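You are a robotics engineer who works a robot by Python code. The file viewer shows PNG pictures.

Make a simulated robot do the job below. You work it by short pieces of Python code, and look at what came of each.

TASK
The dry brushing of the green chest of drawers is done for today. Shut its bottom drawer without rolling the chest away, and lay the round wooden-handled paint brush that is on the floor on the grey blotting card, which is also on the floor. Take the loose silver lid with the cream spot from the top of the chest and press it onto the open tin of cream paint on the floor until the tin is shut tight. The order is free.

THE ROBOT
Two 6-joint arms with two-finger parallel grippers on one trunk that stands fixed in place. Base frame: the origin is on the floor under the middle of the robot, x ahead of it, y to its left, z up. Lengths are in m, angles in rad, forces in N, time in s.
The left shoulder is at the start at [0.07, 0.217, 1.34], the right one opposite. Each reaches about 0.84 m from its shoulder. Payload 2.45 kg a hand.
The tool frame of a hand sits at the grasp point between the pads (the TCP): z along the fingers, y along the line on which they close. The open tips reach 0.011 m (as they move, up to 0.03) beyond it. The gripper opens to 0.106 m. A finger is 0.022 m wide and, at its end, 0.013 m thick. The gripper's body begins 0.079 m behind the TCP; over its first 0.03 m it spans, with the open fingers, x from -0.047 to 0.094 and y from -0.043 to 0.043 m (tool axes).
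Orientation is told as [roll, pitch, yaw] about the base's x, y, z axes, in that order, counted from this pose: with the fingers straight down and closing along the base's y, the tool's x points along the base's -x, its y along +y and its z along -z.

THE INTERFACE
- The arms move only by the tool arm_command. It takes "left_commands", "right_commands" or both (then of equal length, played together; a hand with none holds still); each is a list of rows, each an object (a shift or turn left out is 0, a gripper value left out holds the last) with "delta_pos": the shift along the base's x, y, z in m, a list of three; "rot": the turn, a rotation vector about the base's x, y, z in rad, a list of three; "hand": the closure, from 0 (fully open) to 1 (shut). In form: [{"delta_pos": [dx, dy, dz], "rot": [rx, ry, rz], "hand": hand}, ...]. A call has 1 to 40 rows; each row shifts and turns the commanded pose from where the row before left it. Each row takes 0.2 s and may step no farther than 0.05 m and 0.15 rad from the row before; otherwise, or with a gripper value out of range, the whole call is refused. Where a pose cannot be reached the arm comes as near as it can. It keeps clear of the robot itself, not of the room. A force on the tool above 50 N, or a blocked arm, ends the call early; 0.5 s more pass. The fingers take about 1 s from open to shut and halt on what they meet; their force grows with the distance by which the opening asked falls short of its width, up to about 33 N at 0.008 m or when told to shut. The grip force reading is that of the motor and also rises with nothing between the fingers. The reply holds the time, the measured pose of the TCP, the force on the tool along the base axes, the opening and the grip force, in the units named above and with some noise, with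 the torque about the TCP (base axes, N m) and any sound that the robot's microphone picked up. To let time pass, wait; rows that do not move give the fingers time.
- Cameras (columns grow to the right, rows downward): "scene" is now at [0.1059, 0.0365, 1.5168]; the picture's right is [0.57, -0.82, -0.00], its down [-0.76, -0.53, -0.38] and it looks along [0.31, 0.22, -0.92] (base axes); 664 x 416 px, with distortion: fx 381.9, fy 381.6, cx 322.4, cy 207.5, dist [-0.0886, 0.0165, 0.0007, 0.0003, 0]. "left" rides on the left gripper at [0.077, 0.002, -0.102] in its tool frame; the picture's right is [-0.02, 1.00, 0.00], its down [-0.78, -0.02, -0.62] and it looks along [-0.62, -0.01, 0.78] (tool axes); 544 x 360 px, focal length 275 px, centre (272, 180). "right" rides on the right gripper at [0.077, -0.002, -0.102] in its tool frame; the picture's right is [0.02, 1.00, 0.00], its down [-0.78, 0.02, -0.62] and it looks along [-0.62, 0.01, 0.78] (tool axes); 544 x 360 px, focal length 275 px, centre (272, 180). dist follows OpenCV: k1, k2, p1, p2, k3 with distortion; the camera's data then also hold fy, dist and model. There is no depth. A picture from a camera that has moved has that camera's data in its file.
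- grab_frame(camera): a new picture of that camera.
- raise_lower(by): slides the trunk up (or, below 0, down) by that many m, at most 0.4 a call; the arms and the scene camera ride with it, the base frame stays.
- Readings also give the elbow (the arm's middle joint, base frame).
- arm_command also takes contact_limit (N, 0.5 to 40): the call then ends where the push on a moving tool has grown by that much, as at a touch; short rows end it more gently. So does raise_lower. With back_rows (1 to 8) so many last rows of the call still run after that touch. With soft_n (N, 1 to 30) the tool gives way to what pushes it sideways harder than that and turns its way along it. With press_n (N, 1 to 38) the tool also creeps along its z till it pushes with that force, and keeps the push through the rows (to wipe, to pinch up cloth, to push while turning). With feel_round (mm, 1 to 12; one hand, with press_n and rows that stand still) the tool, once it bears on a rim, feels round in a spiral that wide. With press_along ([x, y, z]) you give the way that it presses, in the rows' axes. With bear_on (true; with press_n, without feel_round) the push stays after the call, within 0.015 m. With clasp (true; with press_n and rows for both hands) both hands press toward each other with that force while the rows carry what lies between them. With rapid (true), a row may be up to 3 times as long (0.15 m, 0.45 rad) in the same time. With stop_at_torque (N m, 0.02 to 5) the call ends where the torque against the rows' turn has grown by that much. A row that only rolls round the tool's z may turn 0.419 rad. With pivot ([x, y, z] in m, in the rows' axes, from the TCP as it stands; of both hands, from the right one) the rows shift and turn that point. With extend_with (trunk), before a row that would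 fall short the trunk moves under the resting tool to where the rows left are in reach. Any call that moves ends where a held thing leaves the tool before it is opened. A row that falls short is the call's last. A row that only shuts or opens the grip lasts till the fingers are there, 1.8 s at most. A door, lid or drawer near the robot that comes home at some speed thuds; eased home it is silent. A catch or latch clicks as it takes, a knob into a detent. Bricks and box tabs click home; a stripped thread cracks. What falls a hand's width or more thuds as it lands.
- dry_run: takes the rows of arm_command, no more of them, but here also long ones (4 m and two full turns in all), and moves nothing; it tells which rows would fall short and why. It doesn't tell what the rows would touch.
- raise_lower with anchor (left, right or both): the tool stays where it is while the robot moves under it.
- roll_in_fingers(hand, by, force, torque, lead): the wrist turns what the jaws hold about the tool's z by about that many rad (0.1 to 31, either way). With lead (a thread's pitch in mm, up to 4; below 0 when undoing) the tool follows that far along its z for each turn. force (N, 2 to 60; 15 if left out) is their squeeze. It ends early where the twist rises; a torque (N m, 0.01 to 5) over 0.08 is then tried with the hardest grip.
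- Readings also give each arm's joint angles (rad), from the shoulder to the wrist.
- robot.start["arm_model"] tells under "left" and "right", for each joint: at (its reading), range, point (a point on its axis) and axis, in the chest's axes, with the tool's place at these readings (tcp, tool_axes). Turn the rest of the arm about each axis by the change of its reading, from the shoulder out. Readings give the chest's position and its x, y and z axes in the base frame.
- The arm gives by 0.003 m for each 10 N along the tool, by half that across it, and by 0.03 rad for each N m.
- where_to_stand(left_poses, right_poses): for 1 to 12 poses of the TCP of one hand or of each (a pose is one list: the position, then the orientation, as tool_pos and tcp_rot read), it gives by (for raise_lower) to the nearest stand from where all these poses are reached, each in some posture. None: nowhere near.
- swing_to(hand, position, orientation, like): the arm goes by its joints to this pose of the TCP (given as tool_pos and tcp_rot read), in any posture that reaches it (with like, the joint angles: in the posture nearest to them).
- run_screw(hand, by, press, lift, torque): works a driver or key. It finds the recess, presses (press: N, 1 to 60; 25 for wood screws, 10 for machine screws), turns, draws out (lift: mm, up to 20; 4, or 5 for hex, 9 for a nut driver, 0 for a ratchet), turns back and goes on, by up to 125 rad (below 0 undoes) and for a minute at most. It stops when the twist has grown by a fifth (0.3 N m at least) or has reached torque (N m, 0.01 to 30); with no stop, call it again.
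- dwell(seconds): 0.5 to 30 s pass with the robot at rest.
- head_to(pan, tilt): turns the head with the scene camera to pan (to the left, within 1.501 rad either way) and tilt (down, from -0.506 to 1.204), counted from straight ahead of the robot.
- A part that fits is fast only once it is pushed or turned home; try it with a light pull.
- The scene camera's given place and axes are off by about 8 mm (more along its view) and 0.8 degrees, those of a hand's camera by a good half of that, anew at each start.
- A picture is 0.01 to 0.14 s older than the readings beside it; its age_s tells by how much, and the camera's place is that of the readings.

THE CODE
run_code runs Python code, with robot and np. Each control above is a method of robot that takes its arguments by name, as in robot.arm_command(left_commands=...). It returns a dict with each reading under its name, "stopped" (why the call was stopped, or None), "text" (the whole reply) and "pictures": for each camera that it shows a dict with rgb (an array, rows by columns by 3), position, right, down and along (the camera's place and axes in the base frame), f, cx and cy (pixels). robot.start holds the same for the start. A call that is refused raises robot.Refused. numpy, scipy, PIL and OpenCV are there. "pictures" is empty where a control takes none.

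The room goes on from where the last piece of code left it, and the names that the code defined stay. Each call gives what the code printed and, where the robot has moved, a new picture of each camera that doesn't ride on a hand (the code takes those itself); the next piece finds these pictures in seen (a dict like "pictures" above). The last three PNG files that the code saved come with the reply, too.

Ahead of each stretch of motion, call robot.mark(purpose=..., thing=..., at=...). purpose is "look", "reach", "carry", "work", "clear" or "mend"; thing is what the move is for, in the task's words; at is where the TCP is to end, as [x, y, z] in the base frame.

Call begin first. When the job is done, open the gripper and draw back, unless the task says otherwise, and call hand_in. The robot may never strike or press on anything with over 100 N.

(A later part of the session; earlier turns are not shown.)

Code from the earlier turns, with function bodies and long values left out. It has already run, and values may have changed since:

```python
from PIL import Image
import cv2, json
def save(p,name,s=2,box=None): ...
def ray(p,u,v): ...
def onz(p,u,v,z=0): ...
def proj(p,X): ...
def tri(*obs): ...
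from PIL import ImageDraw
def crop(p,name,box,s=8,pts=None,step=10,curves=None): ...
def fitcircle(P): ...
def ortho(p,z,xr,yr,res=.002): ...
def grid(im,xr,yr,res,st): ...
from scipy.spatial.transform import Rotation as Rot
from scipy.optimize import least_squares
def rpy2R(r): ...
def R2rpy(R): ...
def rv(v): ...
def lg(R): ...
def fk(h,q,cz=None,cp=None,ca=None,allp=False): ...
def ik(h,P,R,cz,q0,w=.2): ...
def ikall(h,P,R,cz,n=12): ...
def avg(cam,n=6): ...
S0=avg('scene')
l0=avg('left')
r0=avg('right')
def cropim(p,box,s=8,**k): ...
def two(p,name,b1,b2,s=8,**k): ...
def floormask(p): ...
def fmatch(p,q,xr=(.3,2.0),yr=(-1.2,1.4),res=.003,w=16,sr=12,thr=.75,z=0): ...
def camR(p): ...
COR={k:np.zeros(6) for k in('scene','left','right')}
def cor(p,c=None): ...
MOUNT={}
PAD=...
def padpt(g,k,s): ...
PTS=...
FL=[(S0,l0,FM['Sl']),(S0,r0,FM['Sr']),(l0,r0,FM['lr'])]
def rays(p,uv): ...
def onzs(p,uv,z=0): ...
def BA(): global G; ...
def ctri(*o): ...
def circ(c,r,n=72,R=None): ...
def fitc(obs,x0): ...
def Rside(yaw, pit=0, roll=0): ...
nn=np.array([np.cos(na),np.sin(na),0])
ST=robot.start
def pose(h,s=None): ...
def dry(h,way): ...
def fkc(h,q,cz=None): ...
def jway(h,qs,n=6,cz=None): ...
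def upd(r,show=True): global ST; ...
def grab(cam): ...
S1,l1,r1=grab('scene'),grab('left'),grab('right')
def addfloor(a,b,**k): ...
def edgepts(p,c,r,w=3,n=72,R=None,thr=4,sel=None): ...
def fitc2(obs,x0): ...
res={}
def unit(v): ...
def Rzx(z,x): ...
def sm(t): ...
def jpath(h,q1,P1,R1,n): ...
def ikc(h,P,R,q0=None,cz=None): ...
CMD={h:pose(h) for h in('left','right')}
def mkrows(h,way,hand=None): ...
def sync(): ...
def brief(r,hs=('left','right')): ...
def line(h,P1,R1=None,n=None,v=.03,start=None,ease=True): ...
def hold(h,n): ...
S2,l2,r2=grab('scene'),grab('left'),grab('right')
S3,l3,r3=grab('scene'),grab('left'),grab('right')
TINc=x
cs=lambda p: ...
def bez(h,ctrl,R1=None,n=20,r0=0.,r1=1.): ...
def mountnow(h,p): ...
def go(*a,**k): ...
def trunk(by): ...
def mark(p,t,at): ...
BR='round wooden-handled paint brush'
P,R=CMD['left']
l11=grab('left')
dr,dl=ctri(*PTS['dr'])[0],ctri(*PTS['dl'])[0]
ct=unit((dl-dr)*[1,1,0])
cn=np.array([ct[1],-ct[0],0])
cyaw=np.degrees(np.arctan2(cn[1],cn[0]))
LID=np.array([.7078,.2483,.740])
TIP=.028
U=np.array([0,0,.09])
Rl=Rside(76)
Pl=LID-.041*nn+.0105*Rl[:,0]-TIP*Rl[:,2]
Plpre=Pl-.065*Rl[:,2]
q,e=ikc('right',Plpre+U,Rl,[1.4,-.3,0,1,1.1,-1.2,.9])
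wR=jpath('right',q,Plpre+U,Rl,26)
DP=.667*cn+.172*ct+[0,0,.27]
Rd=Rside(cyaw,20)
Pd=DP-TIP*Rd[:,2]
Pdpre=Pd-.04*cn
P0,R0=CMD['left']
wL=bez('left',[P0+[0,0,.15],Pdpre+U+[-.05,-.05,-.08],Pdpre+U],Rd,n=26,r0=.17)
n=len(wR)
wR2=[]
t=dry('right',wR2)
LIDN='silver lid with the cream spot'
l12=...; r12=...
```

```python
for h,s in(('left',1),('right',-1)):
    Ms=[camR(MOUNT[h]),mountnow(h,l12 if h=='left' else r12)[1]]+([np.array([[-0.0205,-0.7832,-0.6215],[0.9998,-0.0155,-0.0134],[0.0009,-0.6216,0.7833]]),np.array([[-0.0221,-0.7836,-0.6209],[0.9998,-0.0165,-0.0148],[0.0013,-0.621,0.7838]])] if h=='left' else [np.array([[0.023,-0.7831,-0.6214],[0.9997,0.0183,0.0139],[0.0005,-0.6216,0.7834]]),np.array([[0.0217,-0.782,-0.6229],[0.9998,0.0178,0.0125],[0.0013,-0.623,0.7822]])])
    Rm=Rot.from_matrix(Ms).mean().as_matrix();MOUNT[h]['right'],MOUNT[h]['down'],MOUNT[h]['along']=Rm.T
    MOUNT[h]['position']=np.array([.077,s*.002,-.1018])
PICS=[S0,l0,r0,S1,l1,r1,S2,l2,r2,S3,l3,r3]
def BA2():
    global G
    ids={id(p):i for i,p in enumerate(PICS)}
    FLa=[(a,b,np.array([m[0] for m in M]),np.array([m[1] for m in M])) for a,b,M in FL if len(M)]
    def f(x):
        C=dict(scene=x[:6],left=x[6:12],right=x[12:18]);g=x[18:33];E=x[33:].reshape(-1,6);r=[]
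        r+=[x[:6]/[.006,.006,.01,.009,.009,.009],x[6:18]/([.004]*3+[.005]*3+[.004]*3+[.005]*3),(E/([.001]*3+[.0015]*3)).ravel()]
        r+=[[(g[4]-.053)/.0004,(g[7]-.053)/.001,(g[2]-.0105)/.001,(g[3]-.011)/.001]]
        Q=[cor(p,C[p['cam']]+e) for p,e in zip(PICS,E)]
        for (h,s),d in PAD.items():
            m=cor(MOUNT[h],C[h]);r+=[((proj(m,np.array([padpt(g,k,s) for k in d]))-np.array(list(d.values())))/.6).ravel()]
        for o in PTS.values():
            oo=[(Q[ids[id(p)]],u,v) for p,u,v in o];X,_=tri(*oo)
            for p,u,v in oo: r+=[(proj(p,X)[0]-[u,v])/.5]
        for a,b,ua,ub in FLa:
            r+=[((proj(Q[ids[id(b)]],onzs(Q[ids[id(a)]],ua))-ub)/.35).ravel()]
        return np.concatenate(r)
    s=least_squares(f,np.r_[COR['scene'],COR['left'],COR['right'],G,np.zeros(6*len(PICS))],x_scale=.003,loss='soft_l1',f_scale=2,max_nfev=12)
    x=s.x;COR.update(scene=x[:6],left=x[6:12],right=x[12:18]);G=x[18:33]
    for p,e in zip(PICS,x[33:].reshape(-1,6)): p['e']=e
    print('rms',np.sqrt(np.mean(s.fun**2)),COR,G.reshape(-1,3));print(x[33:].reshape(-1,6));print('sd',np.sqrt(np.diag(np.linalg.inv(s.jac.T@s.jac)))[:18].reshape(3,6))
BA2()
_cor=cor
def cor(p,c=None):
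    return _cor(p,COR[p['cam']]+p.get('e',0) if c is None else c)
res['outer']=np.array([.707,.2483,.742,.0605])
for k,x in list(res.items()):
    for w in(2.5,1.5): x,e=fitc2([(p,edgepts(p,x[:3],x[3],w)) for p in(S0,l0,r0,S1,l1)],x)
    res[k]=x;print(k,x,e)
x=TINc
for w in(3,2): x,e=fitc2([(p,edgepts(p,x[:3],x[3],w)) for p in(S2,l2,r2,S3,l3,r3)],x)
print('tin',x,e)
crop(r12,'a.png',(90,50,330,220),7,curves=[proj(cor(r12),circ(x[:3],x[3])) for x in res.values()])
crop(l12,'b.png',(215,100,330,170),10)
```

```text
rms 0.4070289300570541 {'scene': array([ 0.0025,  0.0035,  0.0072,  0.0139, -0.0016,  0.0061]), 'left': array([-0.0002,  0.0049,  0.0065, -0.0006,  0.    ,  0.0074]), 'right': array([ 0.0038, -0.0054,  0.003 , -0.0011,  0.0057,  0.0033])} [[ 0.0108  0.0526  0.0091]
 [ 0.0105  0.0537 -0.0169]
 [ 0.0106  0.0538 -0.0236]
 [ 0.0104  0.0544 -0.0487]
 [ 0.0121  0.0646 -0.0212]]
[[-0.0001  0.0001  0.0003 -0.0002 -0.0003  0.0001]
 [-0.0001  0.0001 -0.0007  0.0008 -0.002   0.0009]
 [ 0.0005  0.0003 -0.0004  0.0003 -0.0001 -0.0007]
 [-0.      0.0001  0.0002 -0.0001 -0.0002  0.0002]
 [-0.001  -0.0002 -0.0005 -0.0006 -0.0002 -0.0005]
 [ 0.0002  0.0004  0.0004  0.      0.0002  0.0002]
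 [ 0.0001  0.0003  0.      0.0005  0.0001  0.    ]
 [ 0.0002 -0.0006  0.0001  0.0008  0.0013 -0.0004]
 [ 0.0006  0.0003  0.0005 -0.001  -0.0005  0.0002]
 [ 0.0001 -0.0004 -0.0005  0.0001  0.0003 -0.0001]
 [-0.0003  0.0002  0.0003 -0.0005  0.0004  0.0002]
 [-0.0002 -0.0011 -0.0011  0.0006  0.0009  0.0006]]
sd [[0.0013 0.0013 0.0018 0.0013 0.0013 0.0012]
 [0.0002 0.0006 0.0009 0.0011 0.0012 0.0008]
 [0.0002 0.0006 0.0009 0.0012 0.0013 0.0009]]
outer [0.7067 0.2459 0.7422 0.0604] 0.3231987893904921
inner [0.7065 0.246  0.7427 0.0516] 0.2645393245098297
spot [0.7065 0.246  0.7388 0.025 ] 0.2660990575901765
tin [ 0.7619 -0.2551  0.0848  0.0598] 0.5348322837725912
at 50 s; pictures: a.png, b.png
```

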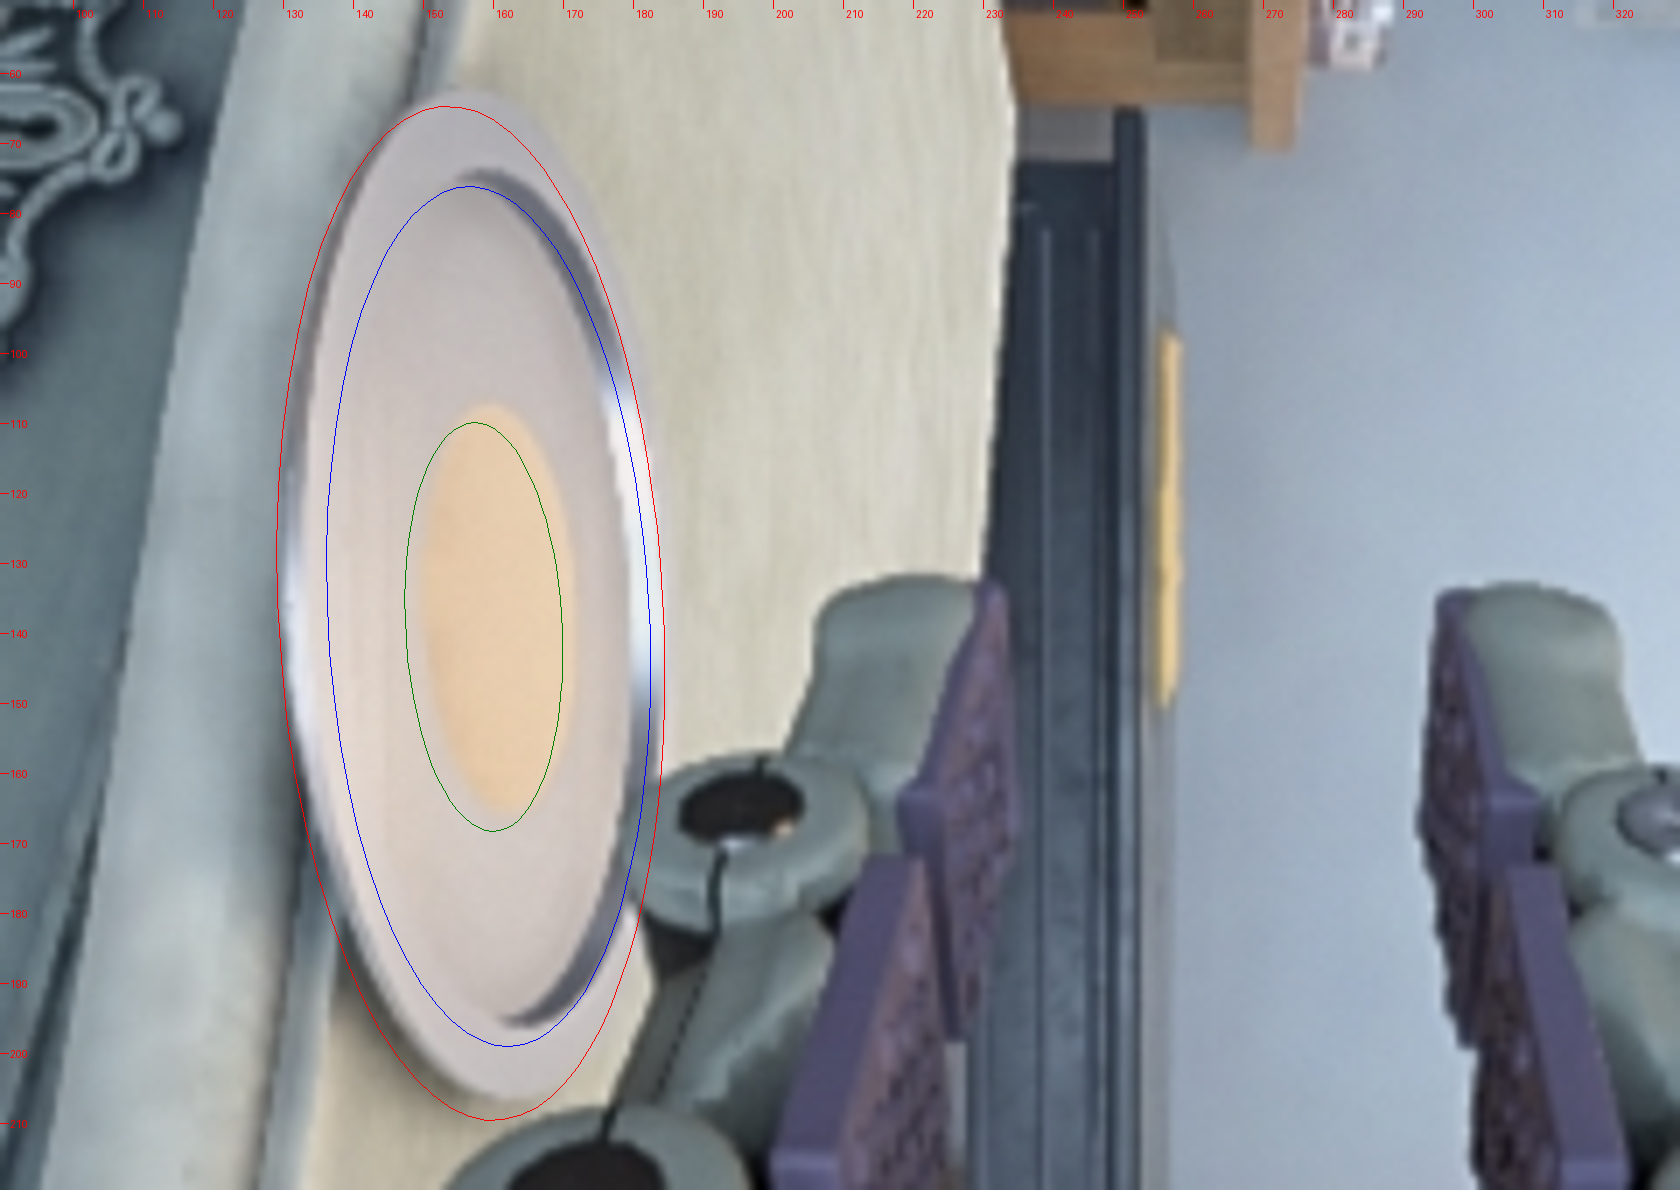

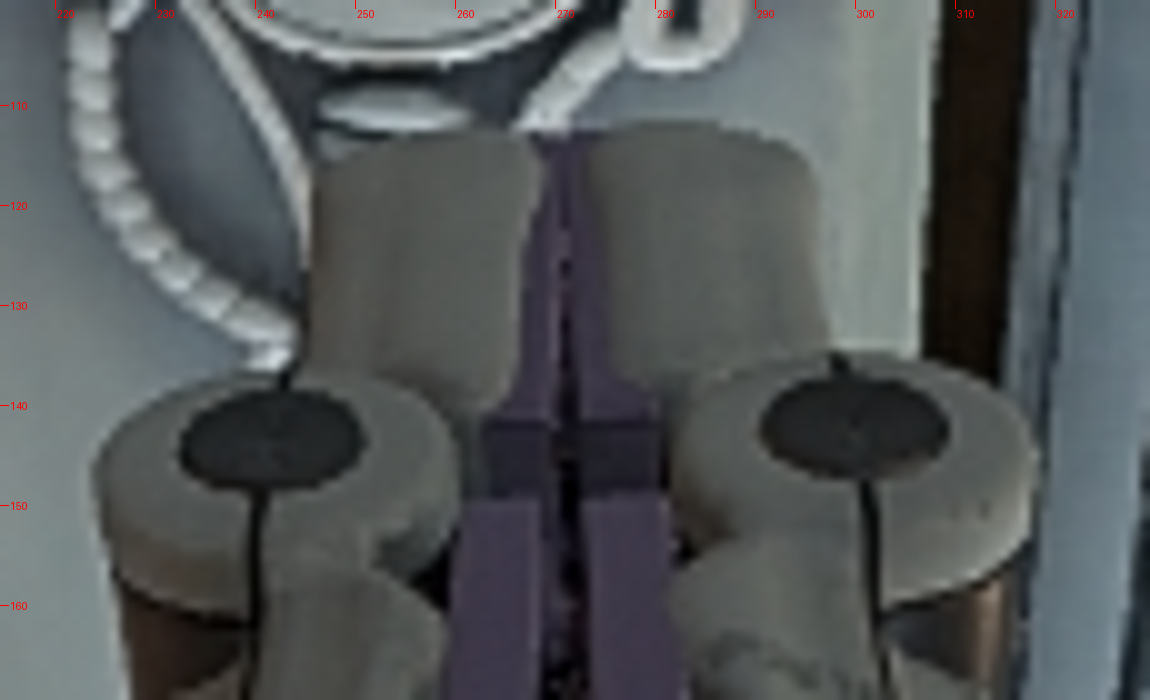

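```python
print([onz(cor(l0),300,24,z)@cn for z in(.25,.27,.29)])
m=cor(MOUNT['left']);o,d=ray(m,270.3,112.5);print('closed tip',o+d*(.0108-o[0])/d[0])
m=cor(MOUNT['right'])
for q in((232.5,132.8),(295,133.8)): o,d=ray(m,*q);print('tip at .031',o+d*(.0108-o[0])/d[0])
trunk(ST['trunk travel left (down, up)'][0])
r13=grab('right');l13=grab('left');S13=grab('scene')
def upright(p,box,s,**k): return np.rot90(cropim(p,box,s,**k))
Image.fromarray(upright(r13,(190,20,340,260),7,curves=[proj(cor(r13),circ(res['outer'][:3],res['outer'][3]))])).save('a.png');save(l13,'b.png')
```

```text
[np.float64(0.6729896554716701), np.float64(0.6694889844815671), np.float64(0.6659883134914643)]
closed tip [ 0.0108 -0.0002  0.0269]
tip at .031 [ 0.0108 -0.0158  0.0279]
tip at .031 [0.0108 0.0159 0.028 ]
t 52.2 stopped None chest z 0.5269
  left [0.5404, 0.3145, 0.2793] [1.221, 0.0, -1.318] F [-0.8, 0.2, -0.5] T [0.0, 0.01, 0.0] w 0.0 gf 27.8 q [-0.204, 0.4, 0.0, 2.236, -0.202, -0.908, -0.956]
  right [0.6372, 0.1454, 0.7404] [1.57, 0.0, -0.244] F [-0.2, 1.0, -0.5] T [0.0, 0.02, -0.02] w 0.0314 gf 0.1 q [1.447, -0.304, 0.0, 0.963, 1.126, -1.243, 0.908]
at 52 s; pictures: scene, a.png, b.png
```

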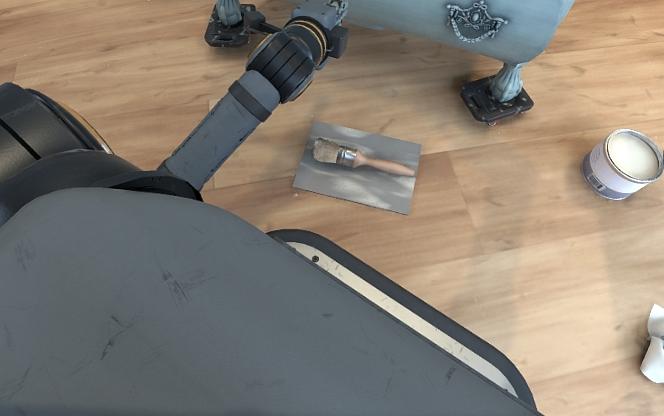

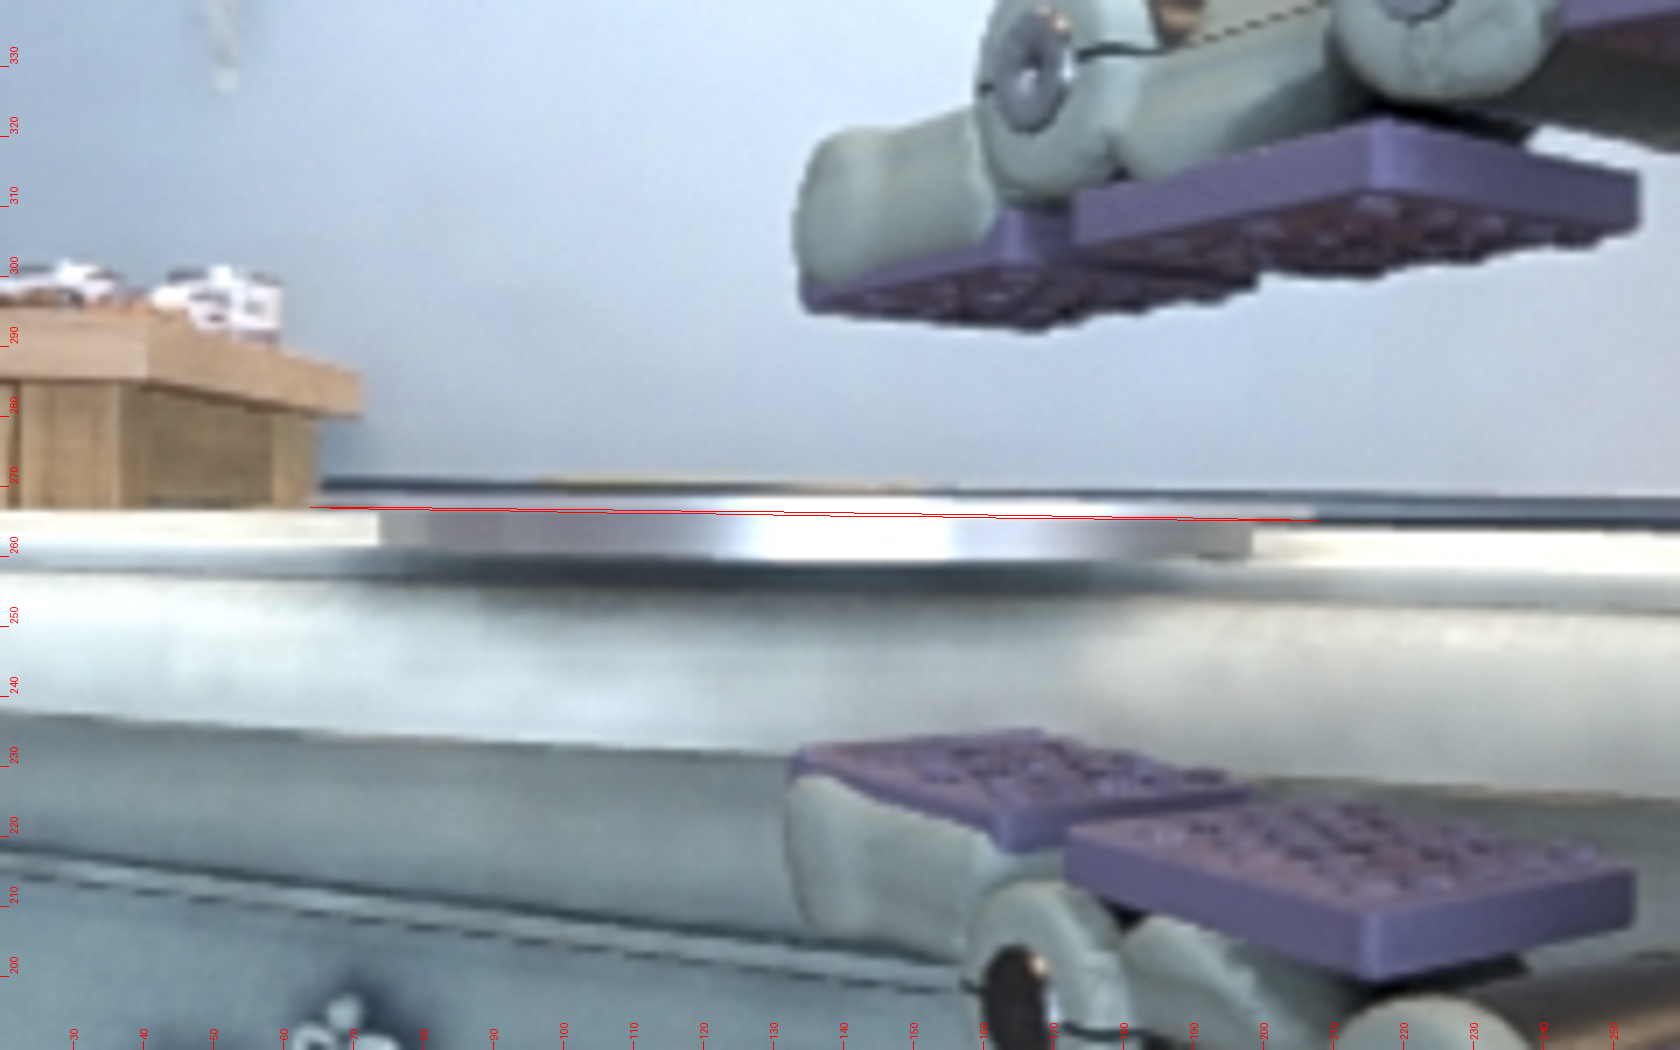

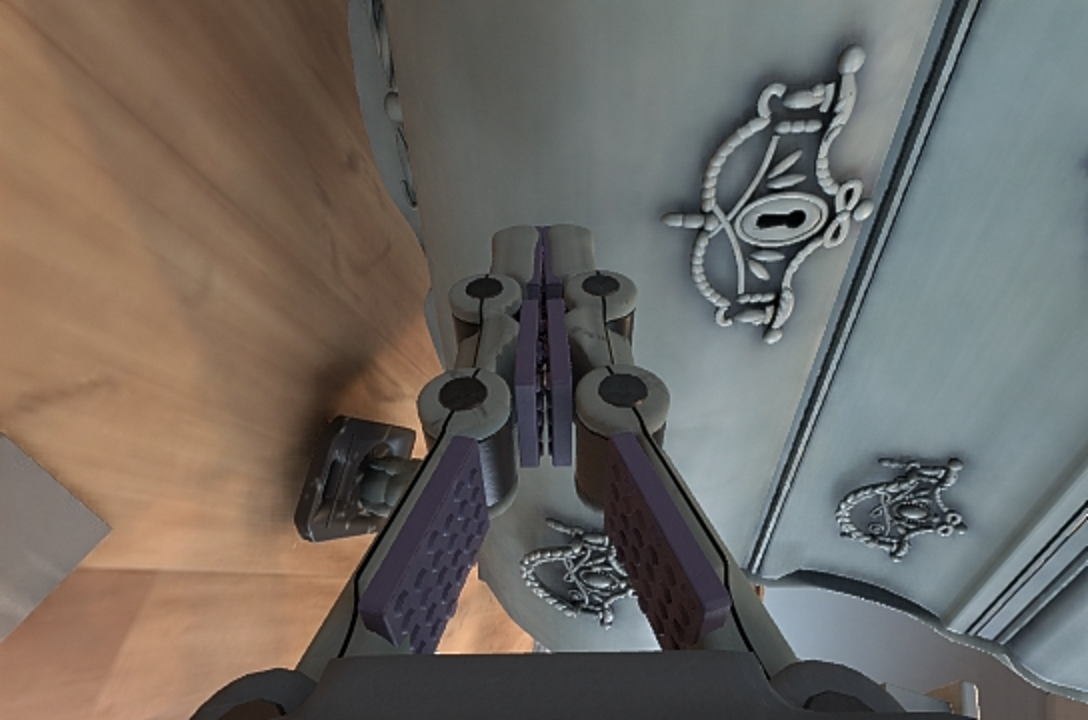

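```python
MR=cor(MOUNT['right'])
def lid_edgeon(v1,v2,rad,u=263):
    o,d1=ray(MR,u,v1);_,d2=ray(MR,u,v2);d1=unit(d1*[1,0,1]);d2=unit(d2*[1,0,1]);a=np.arccos(d1@d2)/2
    return o*[1,0,1]+unit(d1+d2)*rad/np.sin(a)
c=lid_edgeon(73.7,198.3,.0528);print('plug',c,'flange',lid_edgeon(63,207,.0605))
def hgt(u,v,c,rad):
    o,d=ray(MR,u,v);e=(o-c)*[1,0,1];dd=d*[1,0,1];t=min(np.roots([dd@dd,2*e@dd,e@e-rad**2]).real);return (o+t*d)[1]
print('bottom',hgt(259.2,136,c,.0528),'top',hgt(268.3,136,c,.0605))
P,R=CMD['right'];print('lid base',P+R@c,P)
x=res['spot']
for w in(4,2): x,e=fitc2([(p,edgepts(p,x[:3],x[3],w)) for p in(l0,l1,r12)],x)
print(x)
LID=np.array([.7068,.2468,.74]);tt=np.array([-nn[1],nn[0],0])
# silhouette rays of the moulding in the plane (n,z) through the lid's centre
sil={'l0':(l0,[(243.5,129.3),(260,123.5),(198,149),(184,153.7)]),'l1':(l1,[(140,257.3),(160,251),(180,245),(200,238.3),(230,228.5)]),
'r12':(r12,[(118,80),(115,100),(108.5,140),(102.5,180)]),'r13':(r13,[(236.3,50),(233,100),(231.8,130)]),'S0':(S0,[(365,117.3),(378,120.3),(400,123.5),(412,125.2)]),'r0':(r0,[(470,135),(490,128),(510,121.5),(519,119)])}
im=Image.new('RGB',(1000,800),'white');d_=ImageDraw.Draw(im);T=lambda n,z:((n+.08)*1e4,(.76-z)*1e4)
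for (k,(p,uv)),col in zip(sil.items(),['red','blue','green','black','magenta','orange']):
    o=[]
    for z in(.735,.715):
        X=onzs(cor(p),uv,z)-LID
        o.append(np.polyval(np.polyfit(X@tt,X@nn,2 if len(uv)>3 and k!='r0' else 1),0))
    if k=='r13':
        X=onzs(cor(p),uv[-1:],.735)-LID;Y=onzs(cor(p),uv[-1:],.715)-LID;o=[(X@nn)[0],(Y@nn)[0]]
    print(k,np.round(o,4));s=(o[1]-o[0])/-.02;d_.line([T(o[0]+s*.03,.765),T(o[0]-s*.06,.675)],fill=col)
for n in np.arange(-.07,.01,.01): d_.text(T(n,.755),'%.2f'%n,fill='black');d_.line([T(n,.76),T(n,.68)],fill=(220,220,220))
d_.line([T(-.0605,.7428),T(0,.7428)],fill='gray');d_.line([T(-.0528,.7428),T(-.0528,.7366),T(0,.7366)],fill='gray');im.save('a.png')
```

```text
plug [-0.0426  0.      0.116 ] flange [-0.0424  0.      0.1161]
bottom -0.0037331822920949405 top 0.0025004297506341457
lid base [0.7067 0.2476 0.7401] [0.6373 0.1453 0.7402]
[0.7042 0.2468 0.741  0.0248]
l0 [-0.0448 -0.0359]
l1 [-0.0552 -0.0366]
r12 [-0.0667 -0.0337]
r13 [-0.1679 -0.0229]
S0 [-0.0552 -0.0402]
r0 [-0.0543 -0.0374]
at 52 s; pictures: a.png
```

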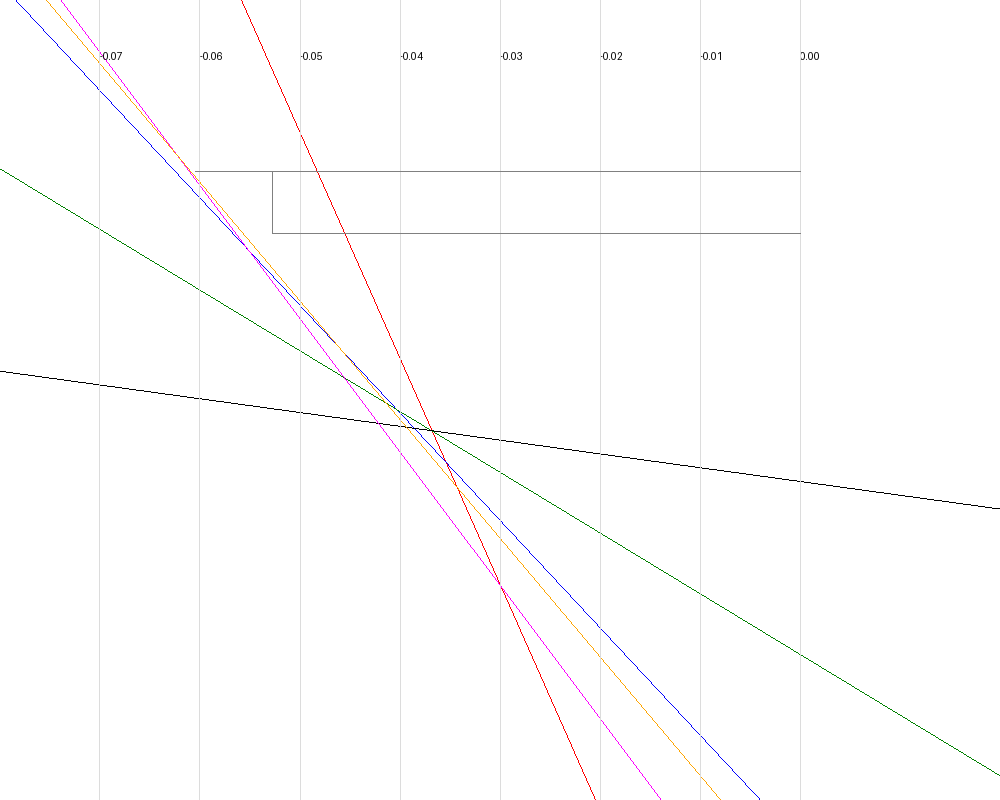

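```python
P,R=CMD['right'];Pl=P+R@np.array([.0017,-.0006,.0637]);Rl=Rside(76)
w=line('right',Pl,Rl,n=10);t=dry('right',w+[(Pl+[0,0,.012],Rl)]);print(t,ikc('right',Pl,Rl))
if t.startswith('every'):
    mark('reach',LIDN,Pl);go(right=w,contact_limit=4)
r14=grab('right');Image.fromarray(upright(r14,(200,40,330,330),6)).save('a.png')
```

```text
every row is in reach (array([ 1.5885, -0.3818,  0.    ,  0.6632,  1.1482, -1.0935,  0.7861]), np.float64(4.193698603213176e-10))
t 55.2 stopped stopped in row 8 (right hand): the force on the tool changed by as much as was asked; the commanded pose now lies on the row's line, as far along as the tool got chest z 0.527
  right [0.6483, 0.1917, 0.7426] [1.572, 0.002, -0.241] F [-2.0, 0.4, 0.0] T [-0.03, 0.04, 0.03] w 0.0314 gf 0.0 q [1.557, -0.363, 0.0, 0.733, 1.141, -1.131, 0.817]
  > right joints allow a turn about the tool's z of: [2.094, -3.665]
  > stopped in row 8 (right hand): the force on the tool changed by as much as was asked; the commanded pose now lies on the row's line, as far along as the tool got
  err right [-0.0027 -0.0159  0.003 ] [0.0016 0.0017 0.0033]
at 55 s; pictures: scene, a.png
```

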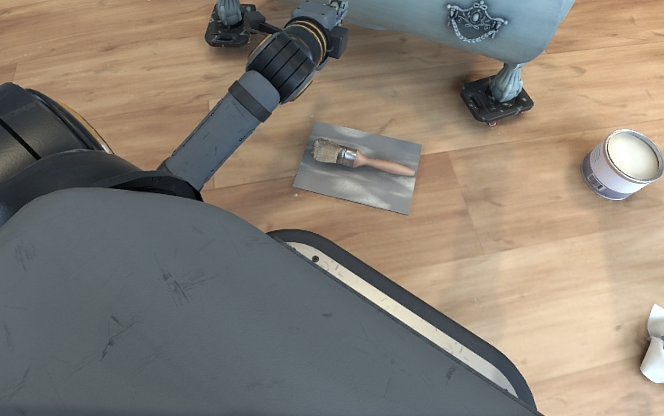

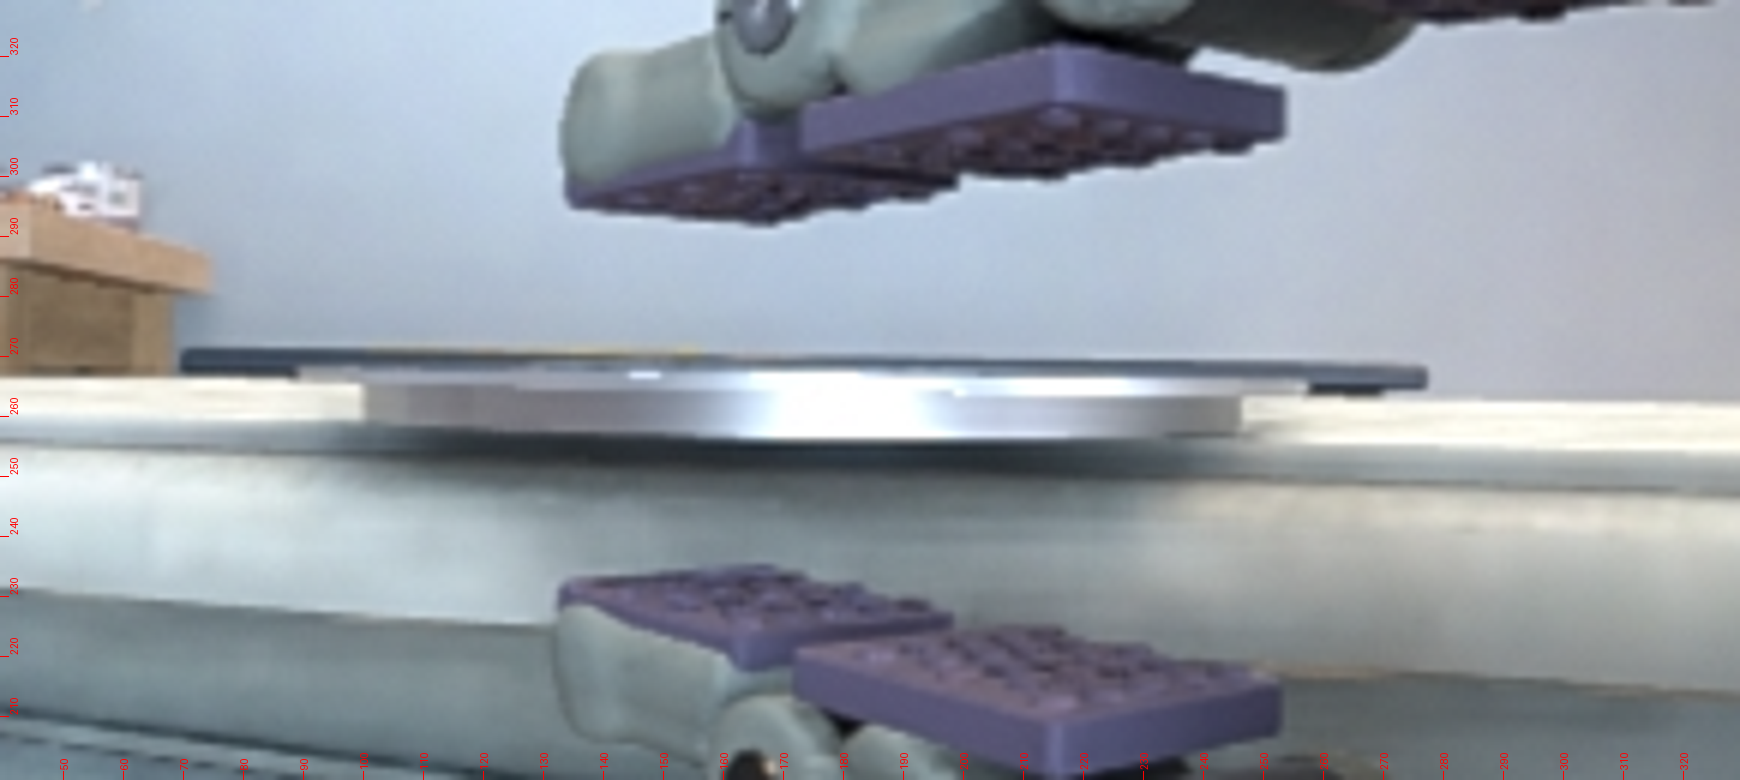

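```python
c=lid_edgeon(99.8,246.3,.0528);print('plug',c,'flange',lid_edgeon(89,257.2,.0605))
print('bottom',hgt(256.2,173,c,.0528),'top',hgt(267,173,c,.0605))
P,R=CMD['right'];print('lid base',P+R@c)
def toolcam(p):
    m=MOUNT[p['cam']];R=camR(p)@camR(m).T;return p['position']-R@m['position'],R
for p in(r13,r14): print(toolcam(p)[0],R2rpy(toolcam(p)[1]))
d=R@(np.array([-.0108,0,.028])-c);print('corner rel. lid n,t',d@cn,d@ct)
S14=grab('scene');l14=grab('left')
def shift(p,q,box):
    a=cv2.cvtColor(p['rgb'],cv2.COLOR_RGB2GRAY).astype(np.float32);b=cv2.cvtColor(q['rgb'],cv2.COLOR_RGB2GRAY).astype(np.float32)
    x0,y0,x1,y1=box;W=np.array([[1,0,x0],[0,1,y0]],np.float32)
    _,W=cv2.findTransformECC(a[y0:y1,x0:x1],b,W,cv2.MOTION_TRANSLATION,(3,100,1e-5),None,3);return W[:,2]-[x0,y0]
print('dolly',shift(S13,S14,(462,70,530,120)),'floor',shift(S13,S14,(380,130,470,230)),'key',shift(l13,l14,(335,40,435,160)))
X=onzs(cor(l0),[(260,123.5),(280,117.5),(300,112),(320,106.5),(340,103)],.718);print(X@cn,X@ct)
for yaw in(76,77,78,79,80):
    R2=Rside(yaw);corner=P+R@c+(d@cn-.0008)*cn+.001*ct;P2=corner-R2@np.array([-.0108,0,.028]);P2[2]=P[2]-.0017
    print(yaw,P2,ikc('right',P2,R2),dry('right',[(P2,R2),(P2+[0,0,.012],R2)]))
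```

```text
plug [-0.0448  0.      0.0675] flange [-0.046   0.      0.0688]
bottom -0.004043762642258586 top 0.0019309612142990472
lid base [0.7079 0.2465 0.7426]
[0.6375 0.1447 0.7412] [ 1.5715 -0.001  -0.2451]
[0.6467 0.1933 0.7424] [ 1.5712  0.0018 -0.2401]
corner rel. lid n,t -0.04861671476369314 -0.018772781999045224
dolly [0.098  0.2008] floor [0.072  0.1312] key [0.7566 1.015 ]
[0.702  0.7008 0.7005 0.7001 0.7027] [0.1134 0.1443 0.1743 0.2034 0.2315]
76 [0.6426 0.2107 0.7409] (array([ 1.5535, -0.3977,  0.    ,  0.7365,  1.1081, -1.1077,  0.8293]), np.float64(4.167584019005365e-10)) every row is in reach
77 [0.643  0.2104 0.7409] (array([ 1.5731, -0.39  ,  0.    ,  0.6979,  1.1424, -1.1116,  0.802 ]), np.float64(1.5724428649766723e-08)) every row is in reach
78 [0.6434 0.2101 0.7409] (array([ 1.5949, -0.3825,  0.    ,  0.6554,  1.1776, -1.1157,  0.7727]), np.float64(7.058479605573672e-08)) every row is in reach
79 [0.6439 0.2099 0.7409] (array([ 1.6193, -0.375 ,  0.    ,  0.6078,  1.214 , -1.1199,  0.7408]), np.float64(8.111018196140501e-11)) every row is in reach
80 [0.6443 0.2096 0.7409] (array([ 1.6475, -0.3677,  0.    ,  0.5532,  1.2523, -1.1241,  0.7054]), np.float64(1.6912257548017772e-08)) every row is in reach
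at 55 s; pictures: scene
```

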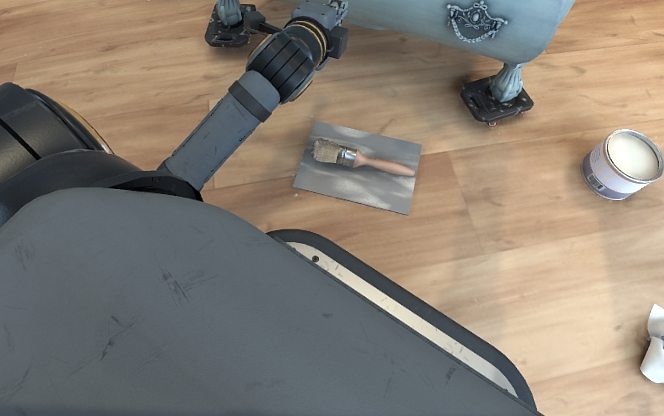

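```python
R2=Rside(77.5);corner=P+R@c+(d@cn-.0005)*cn+.002*ct;P2=corner-R2@np.array([-.0108,0,.028]);P2[2]=P[2]-.001
mark('reach',LIDN,P2);go(right=line('right',P2,R2,n=6),contact_limit=4)
r15=grab('right');Image.fromarray(upright(r15,(200,40,330,330),6)).save('a.png');print(toolcam(r15)[0])
```

```text
t 56.4 stopped stopped in row 3 (right hand): the force on the tool changed by as much as was asked; the commanded pose now lies on the row's line, as far along as the tool got chest z 0.5269
  right [0.6473, 0.1932, 0.7403] [1.569, 0.004, -0.238] F [-2.8, -0.4, 0.1] T [-0.01, 0.1, 0.1] w 0.0314 gf 0.1 q [1.555, -0.365, 0.0, 0.733, 1.141, -1.133, 0.817]
  > right joints allow a turn about the tool's z of: [2.094, -3.665]
  > stopped in row 3 (right hand): the force on the tool changed by as much as was asked; the commanded pose now lies on the row's line, as far along as the tool got
  err right [ 0.004  -0.0181 -0.0013] [-0.0008  0.0043 -0.0198]
[0.6456 0.1938 0.7409]
at 56 s; pictures: scene, a.png
```

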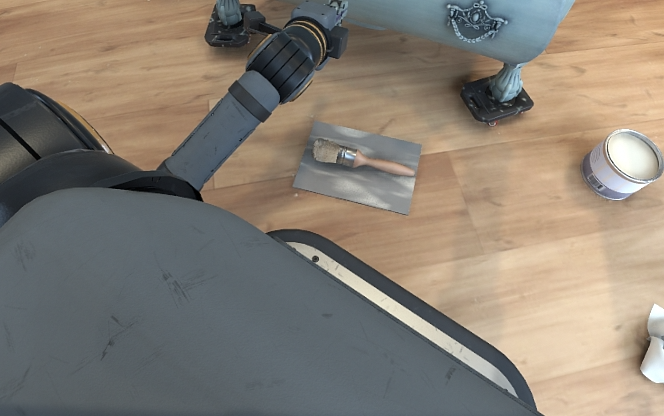

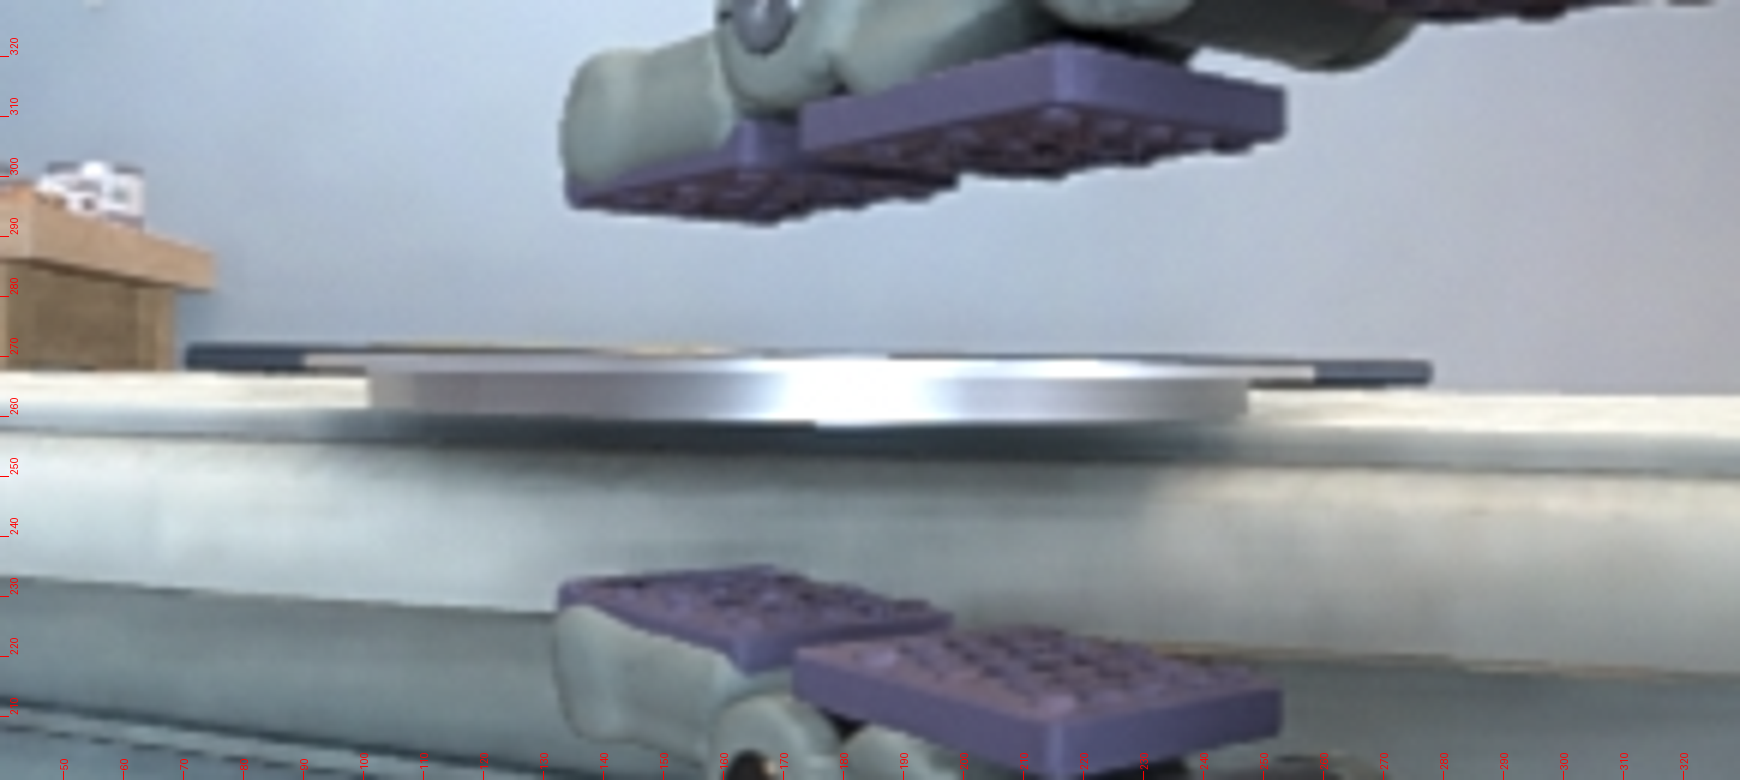

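```python
P,R=CMD['right'];P2[2]=P[2]-.0003
P3=P2-.0005*cn
mark('reach',LIDN,P3);go(right=bez('right',[P-.007*cn,P3-.006*cn,P3],R2,n=9,r1=.7),contact_limit=5)
r15=grab('right');Image.fromarray(upright(r15,(200,40,330,330),6)).save('a.png');print(toolcam(r15)[0])
```

```text
t 58.6 stopped None chest z 0.5269
  right [0.6424, 0.211, 0.7395] [1.578, -0.004, -0.217] F [-2.3, 0.0, -0.7] T [-0.03, 0.08, 0.06] w 0.0314 gf 0.1 q [1.583, -0.387, 0.0, 0.668, 1.169, -1.103, 0.77]
  > right joints allow a turn about the tool's z of: [2.269, -3.665]
  err right [-0.0004 -0.0002 -0.0005] [ 0.0062 -0.0055  0.0012]
[0.6418 0.2111 0.7393]
at 59 s; pictures: scene, a.png
```

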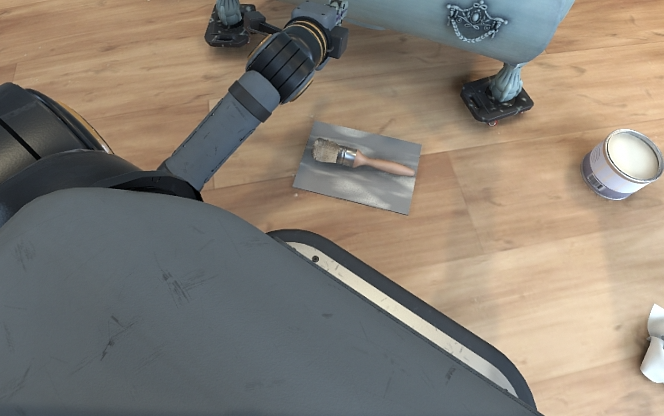

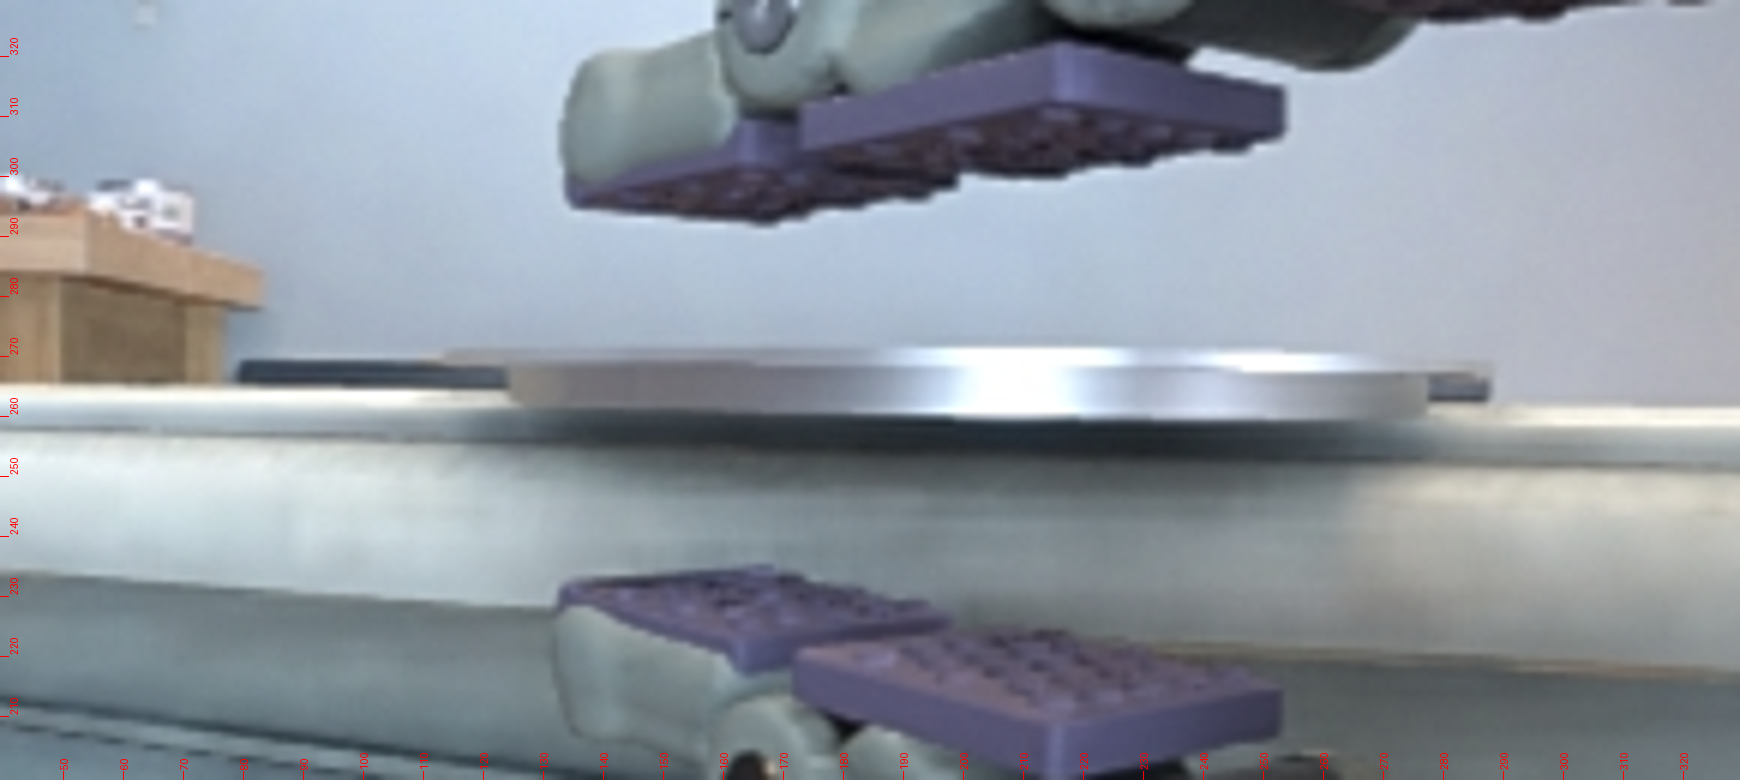

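```python
c=lid_edgeon(124.3,277.3,.0528);print('plug',c,np.linalg.norm(c-[-.0108,0,.027]),'bottom',hgt(259,200,c,.0528),'top',hgt(271.2,200,c,.0605))
go(right=hold('right',4),rh=[.79,.88,.98,.98])
r16=grab('right');Image.fromarray(upright(r16,(200,40,330,330),6)).save('a.png');print(toolcam(r16)[0])
```

```text
plug [-0.0547  0.      0.0498] 0.0494319605483044 bottom -0.0020895834763453246 top 0.004199795121420451
t 60.7 stopped None chest z 0.527
  right [0.6445, 0.2107, 0.7409] [1.578, -0.002, -0.217] F [-2.6, -0.9, 1.8] T [0.01, -0.02, 0.0] w 0.0064 gf 32.5 q [1.593, -0.386, 0.0, 0.653, 1.176, -1.101, 0.766]
  > right joints allow a turn about the tool's z of: [2.269, -3.665]
  err right [ 0.0019 -0.0004  0.0011] [ 0.0044 -0.0016  0.0008]
[0.6424 0.2096 0.7405]
at 61 s; pictures: scene, a.png
```

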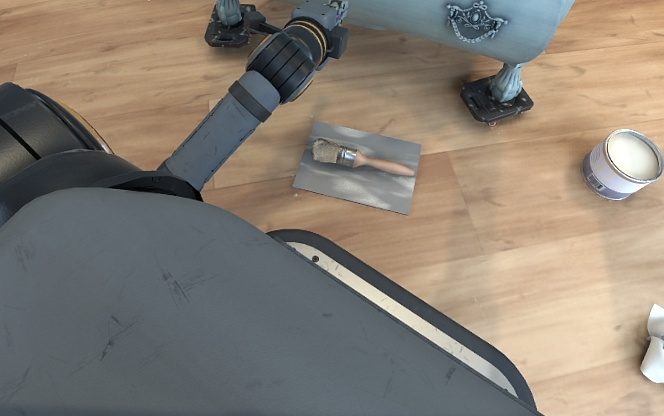

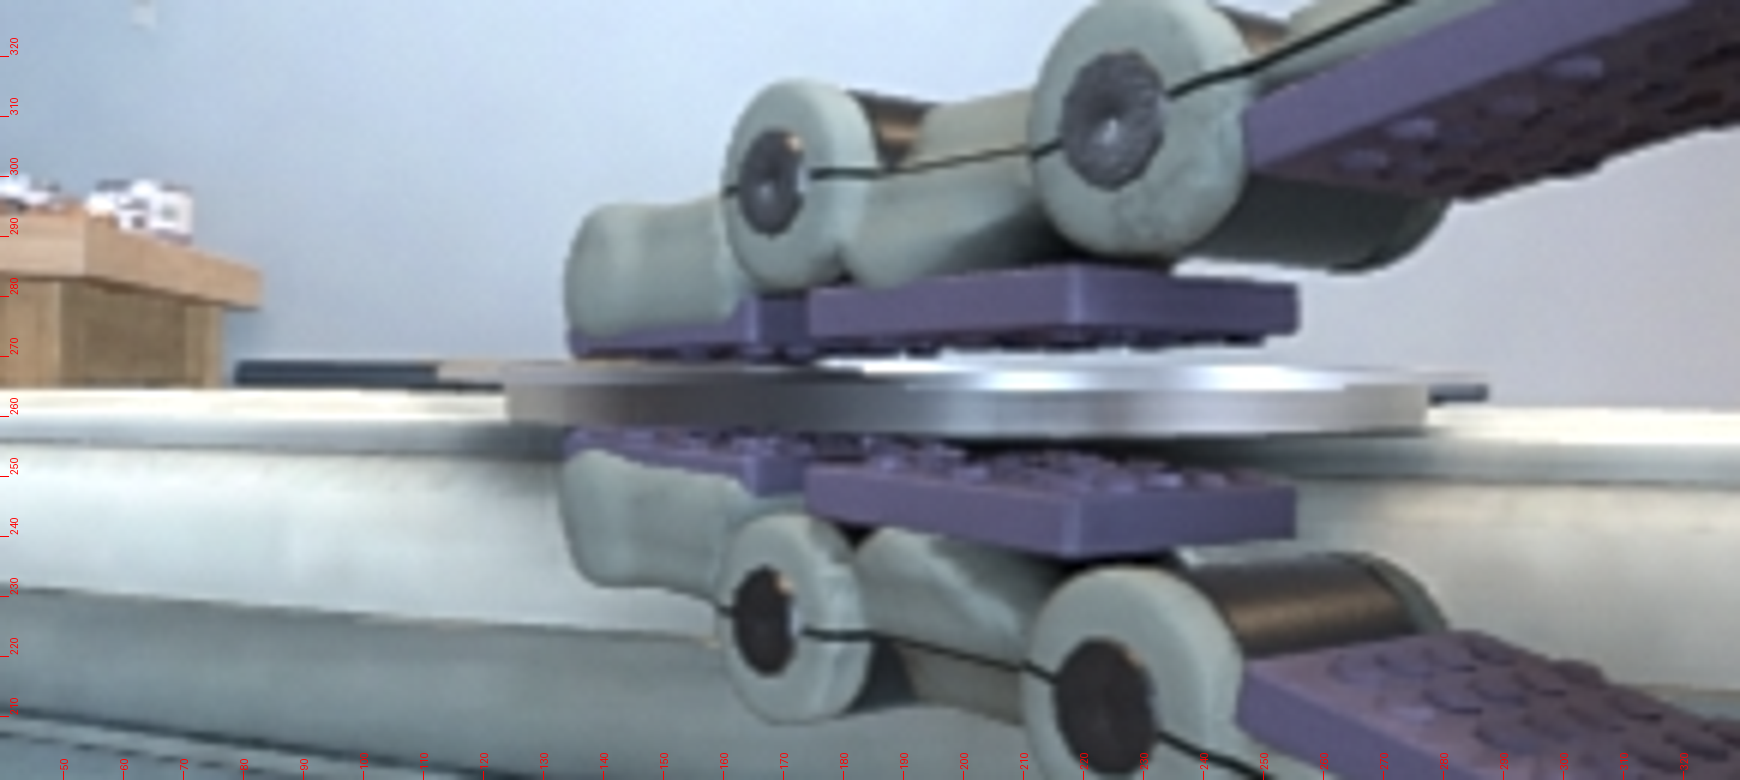

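```python
P,R=CMD['right'];mark('carry',LIDN,[.68,-.23,.09])
go(right=bez('right',[P-.002*cn+[0,0,.004],P-.003*cn+[0,0,.014]-.008*R[:,2]],R2,n=5))
r17=grab('right');Image.fromarray(upright(r17,(200,40,330,330),6)).save('a.png');print(toolcam(r17)[0])
```

```text
t 62.2 stopped None chest z 0.5269
  right [0.6388, 0.2008, 0.7525] [1.574, -0.001, -0.219] F [-0.2, -0.2, -0.2] T [0.02, 0.0, -0.01] w 0.0064 gf 32.8 q [1.597, -0.374, 0.0, 0.696, 1.162, -1.127, 0.812]
  > right joints allow a turn about the tool's z of: [2.094, -3.665]
  err right [ 0.0001 -0.0016 -0.0017] [ 0.0029 -0.0017 -0.0008]
[0.6386 0.2004 0.7539]
at 62 s; pictures: scene, a.png
```

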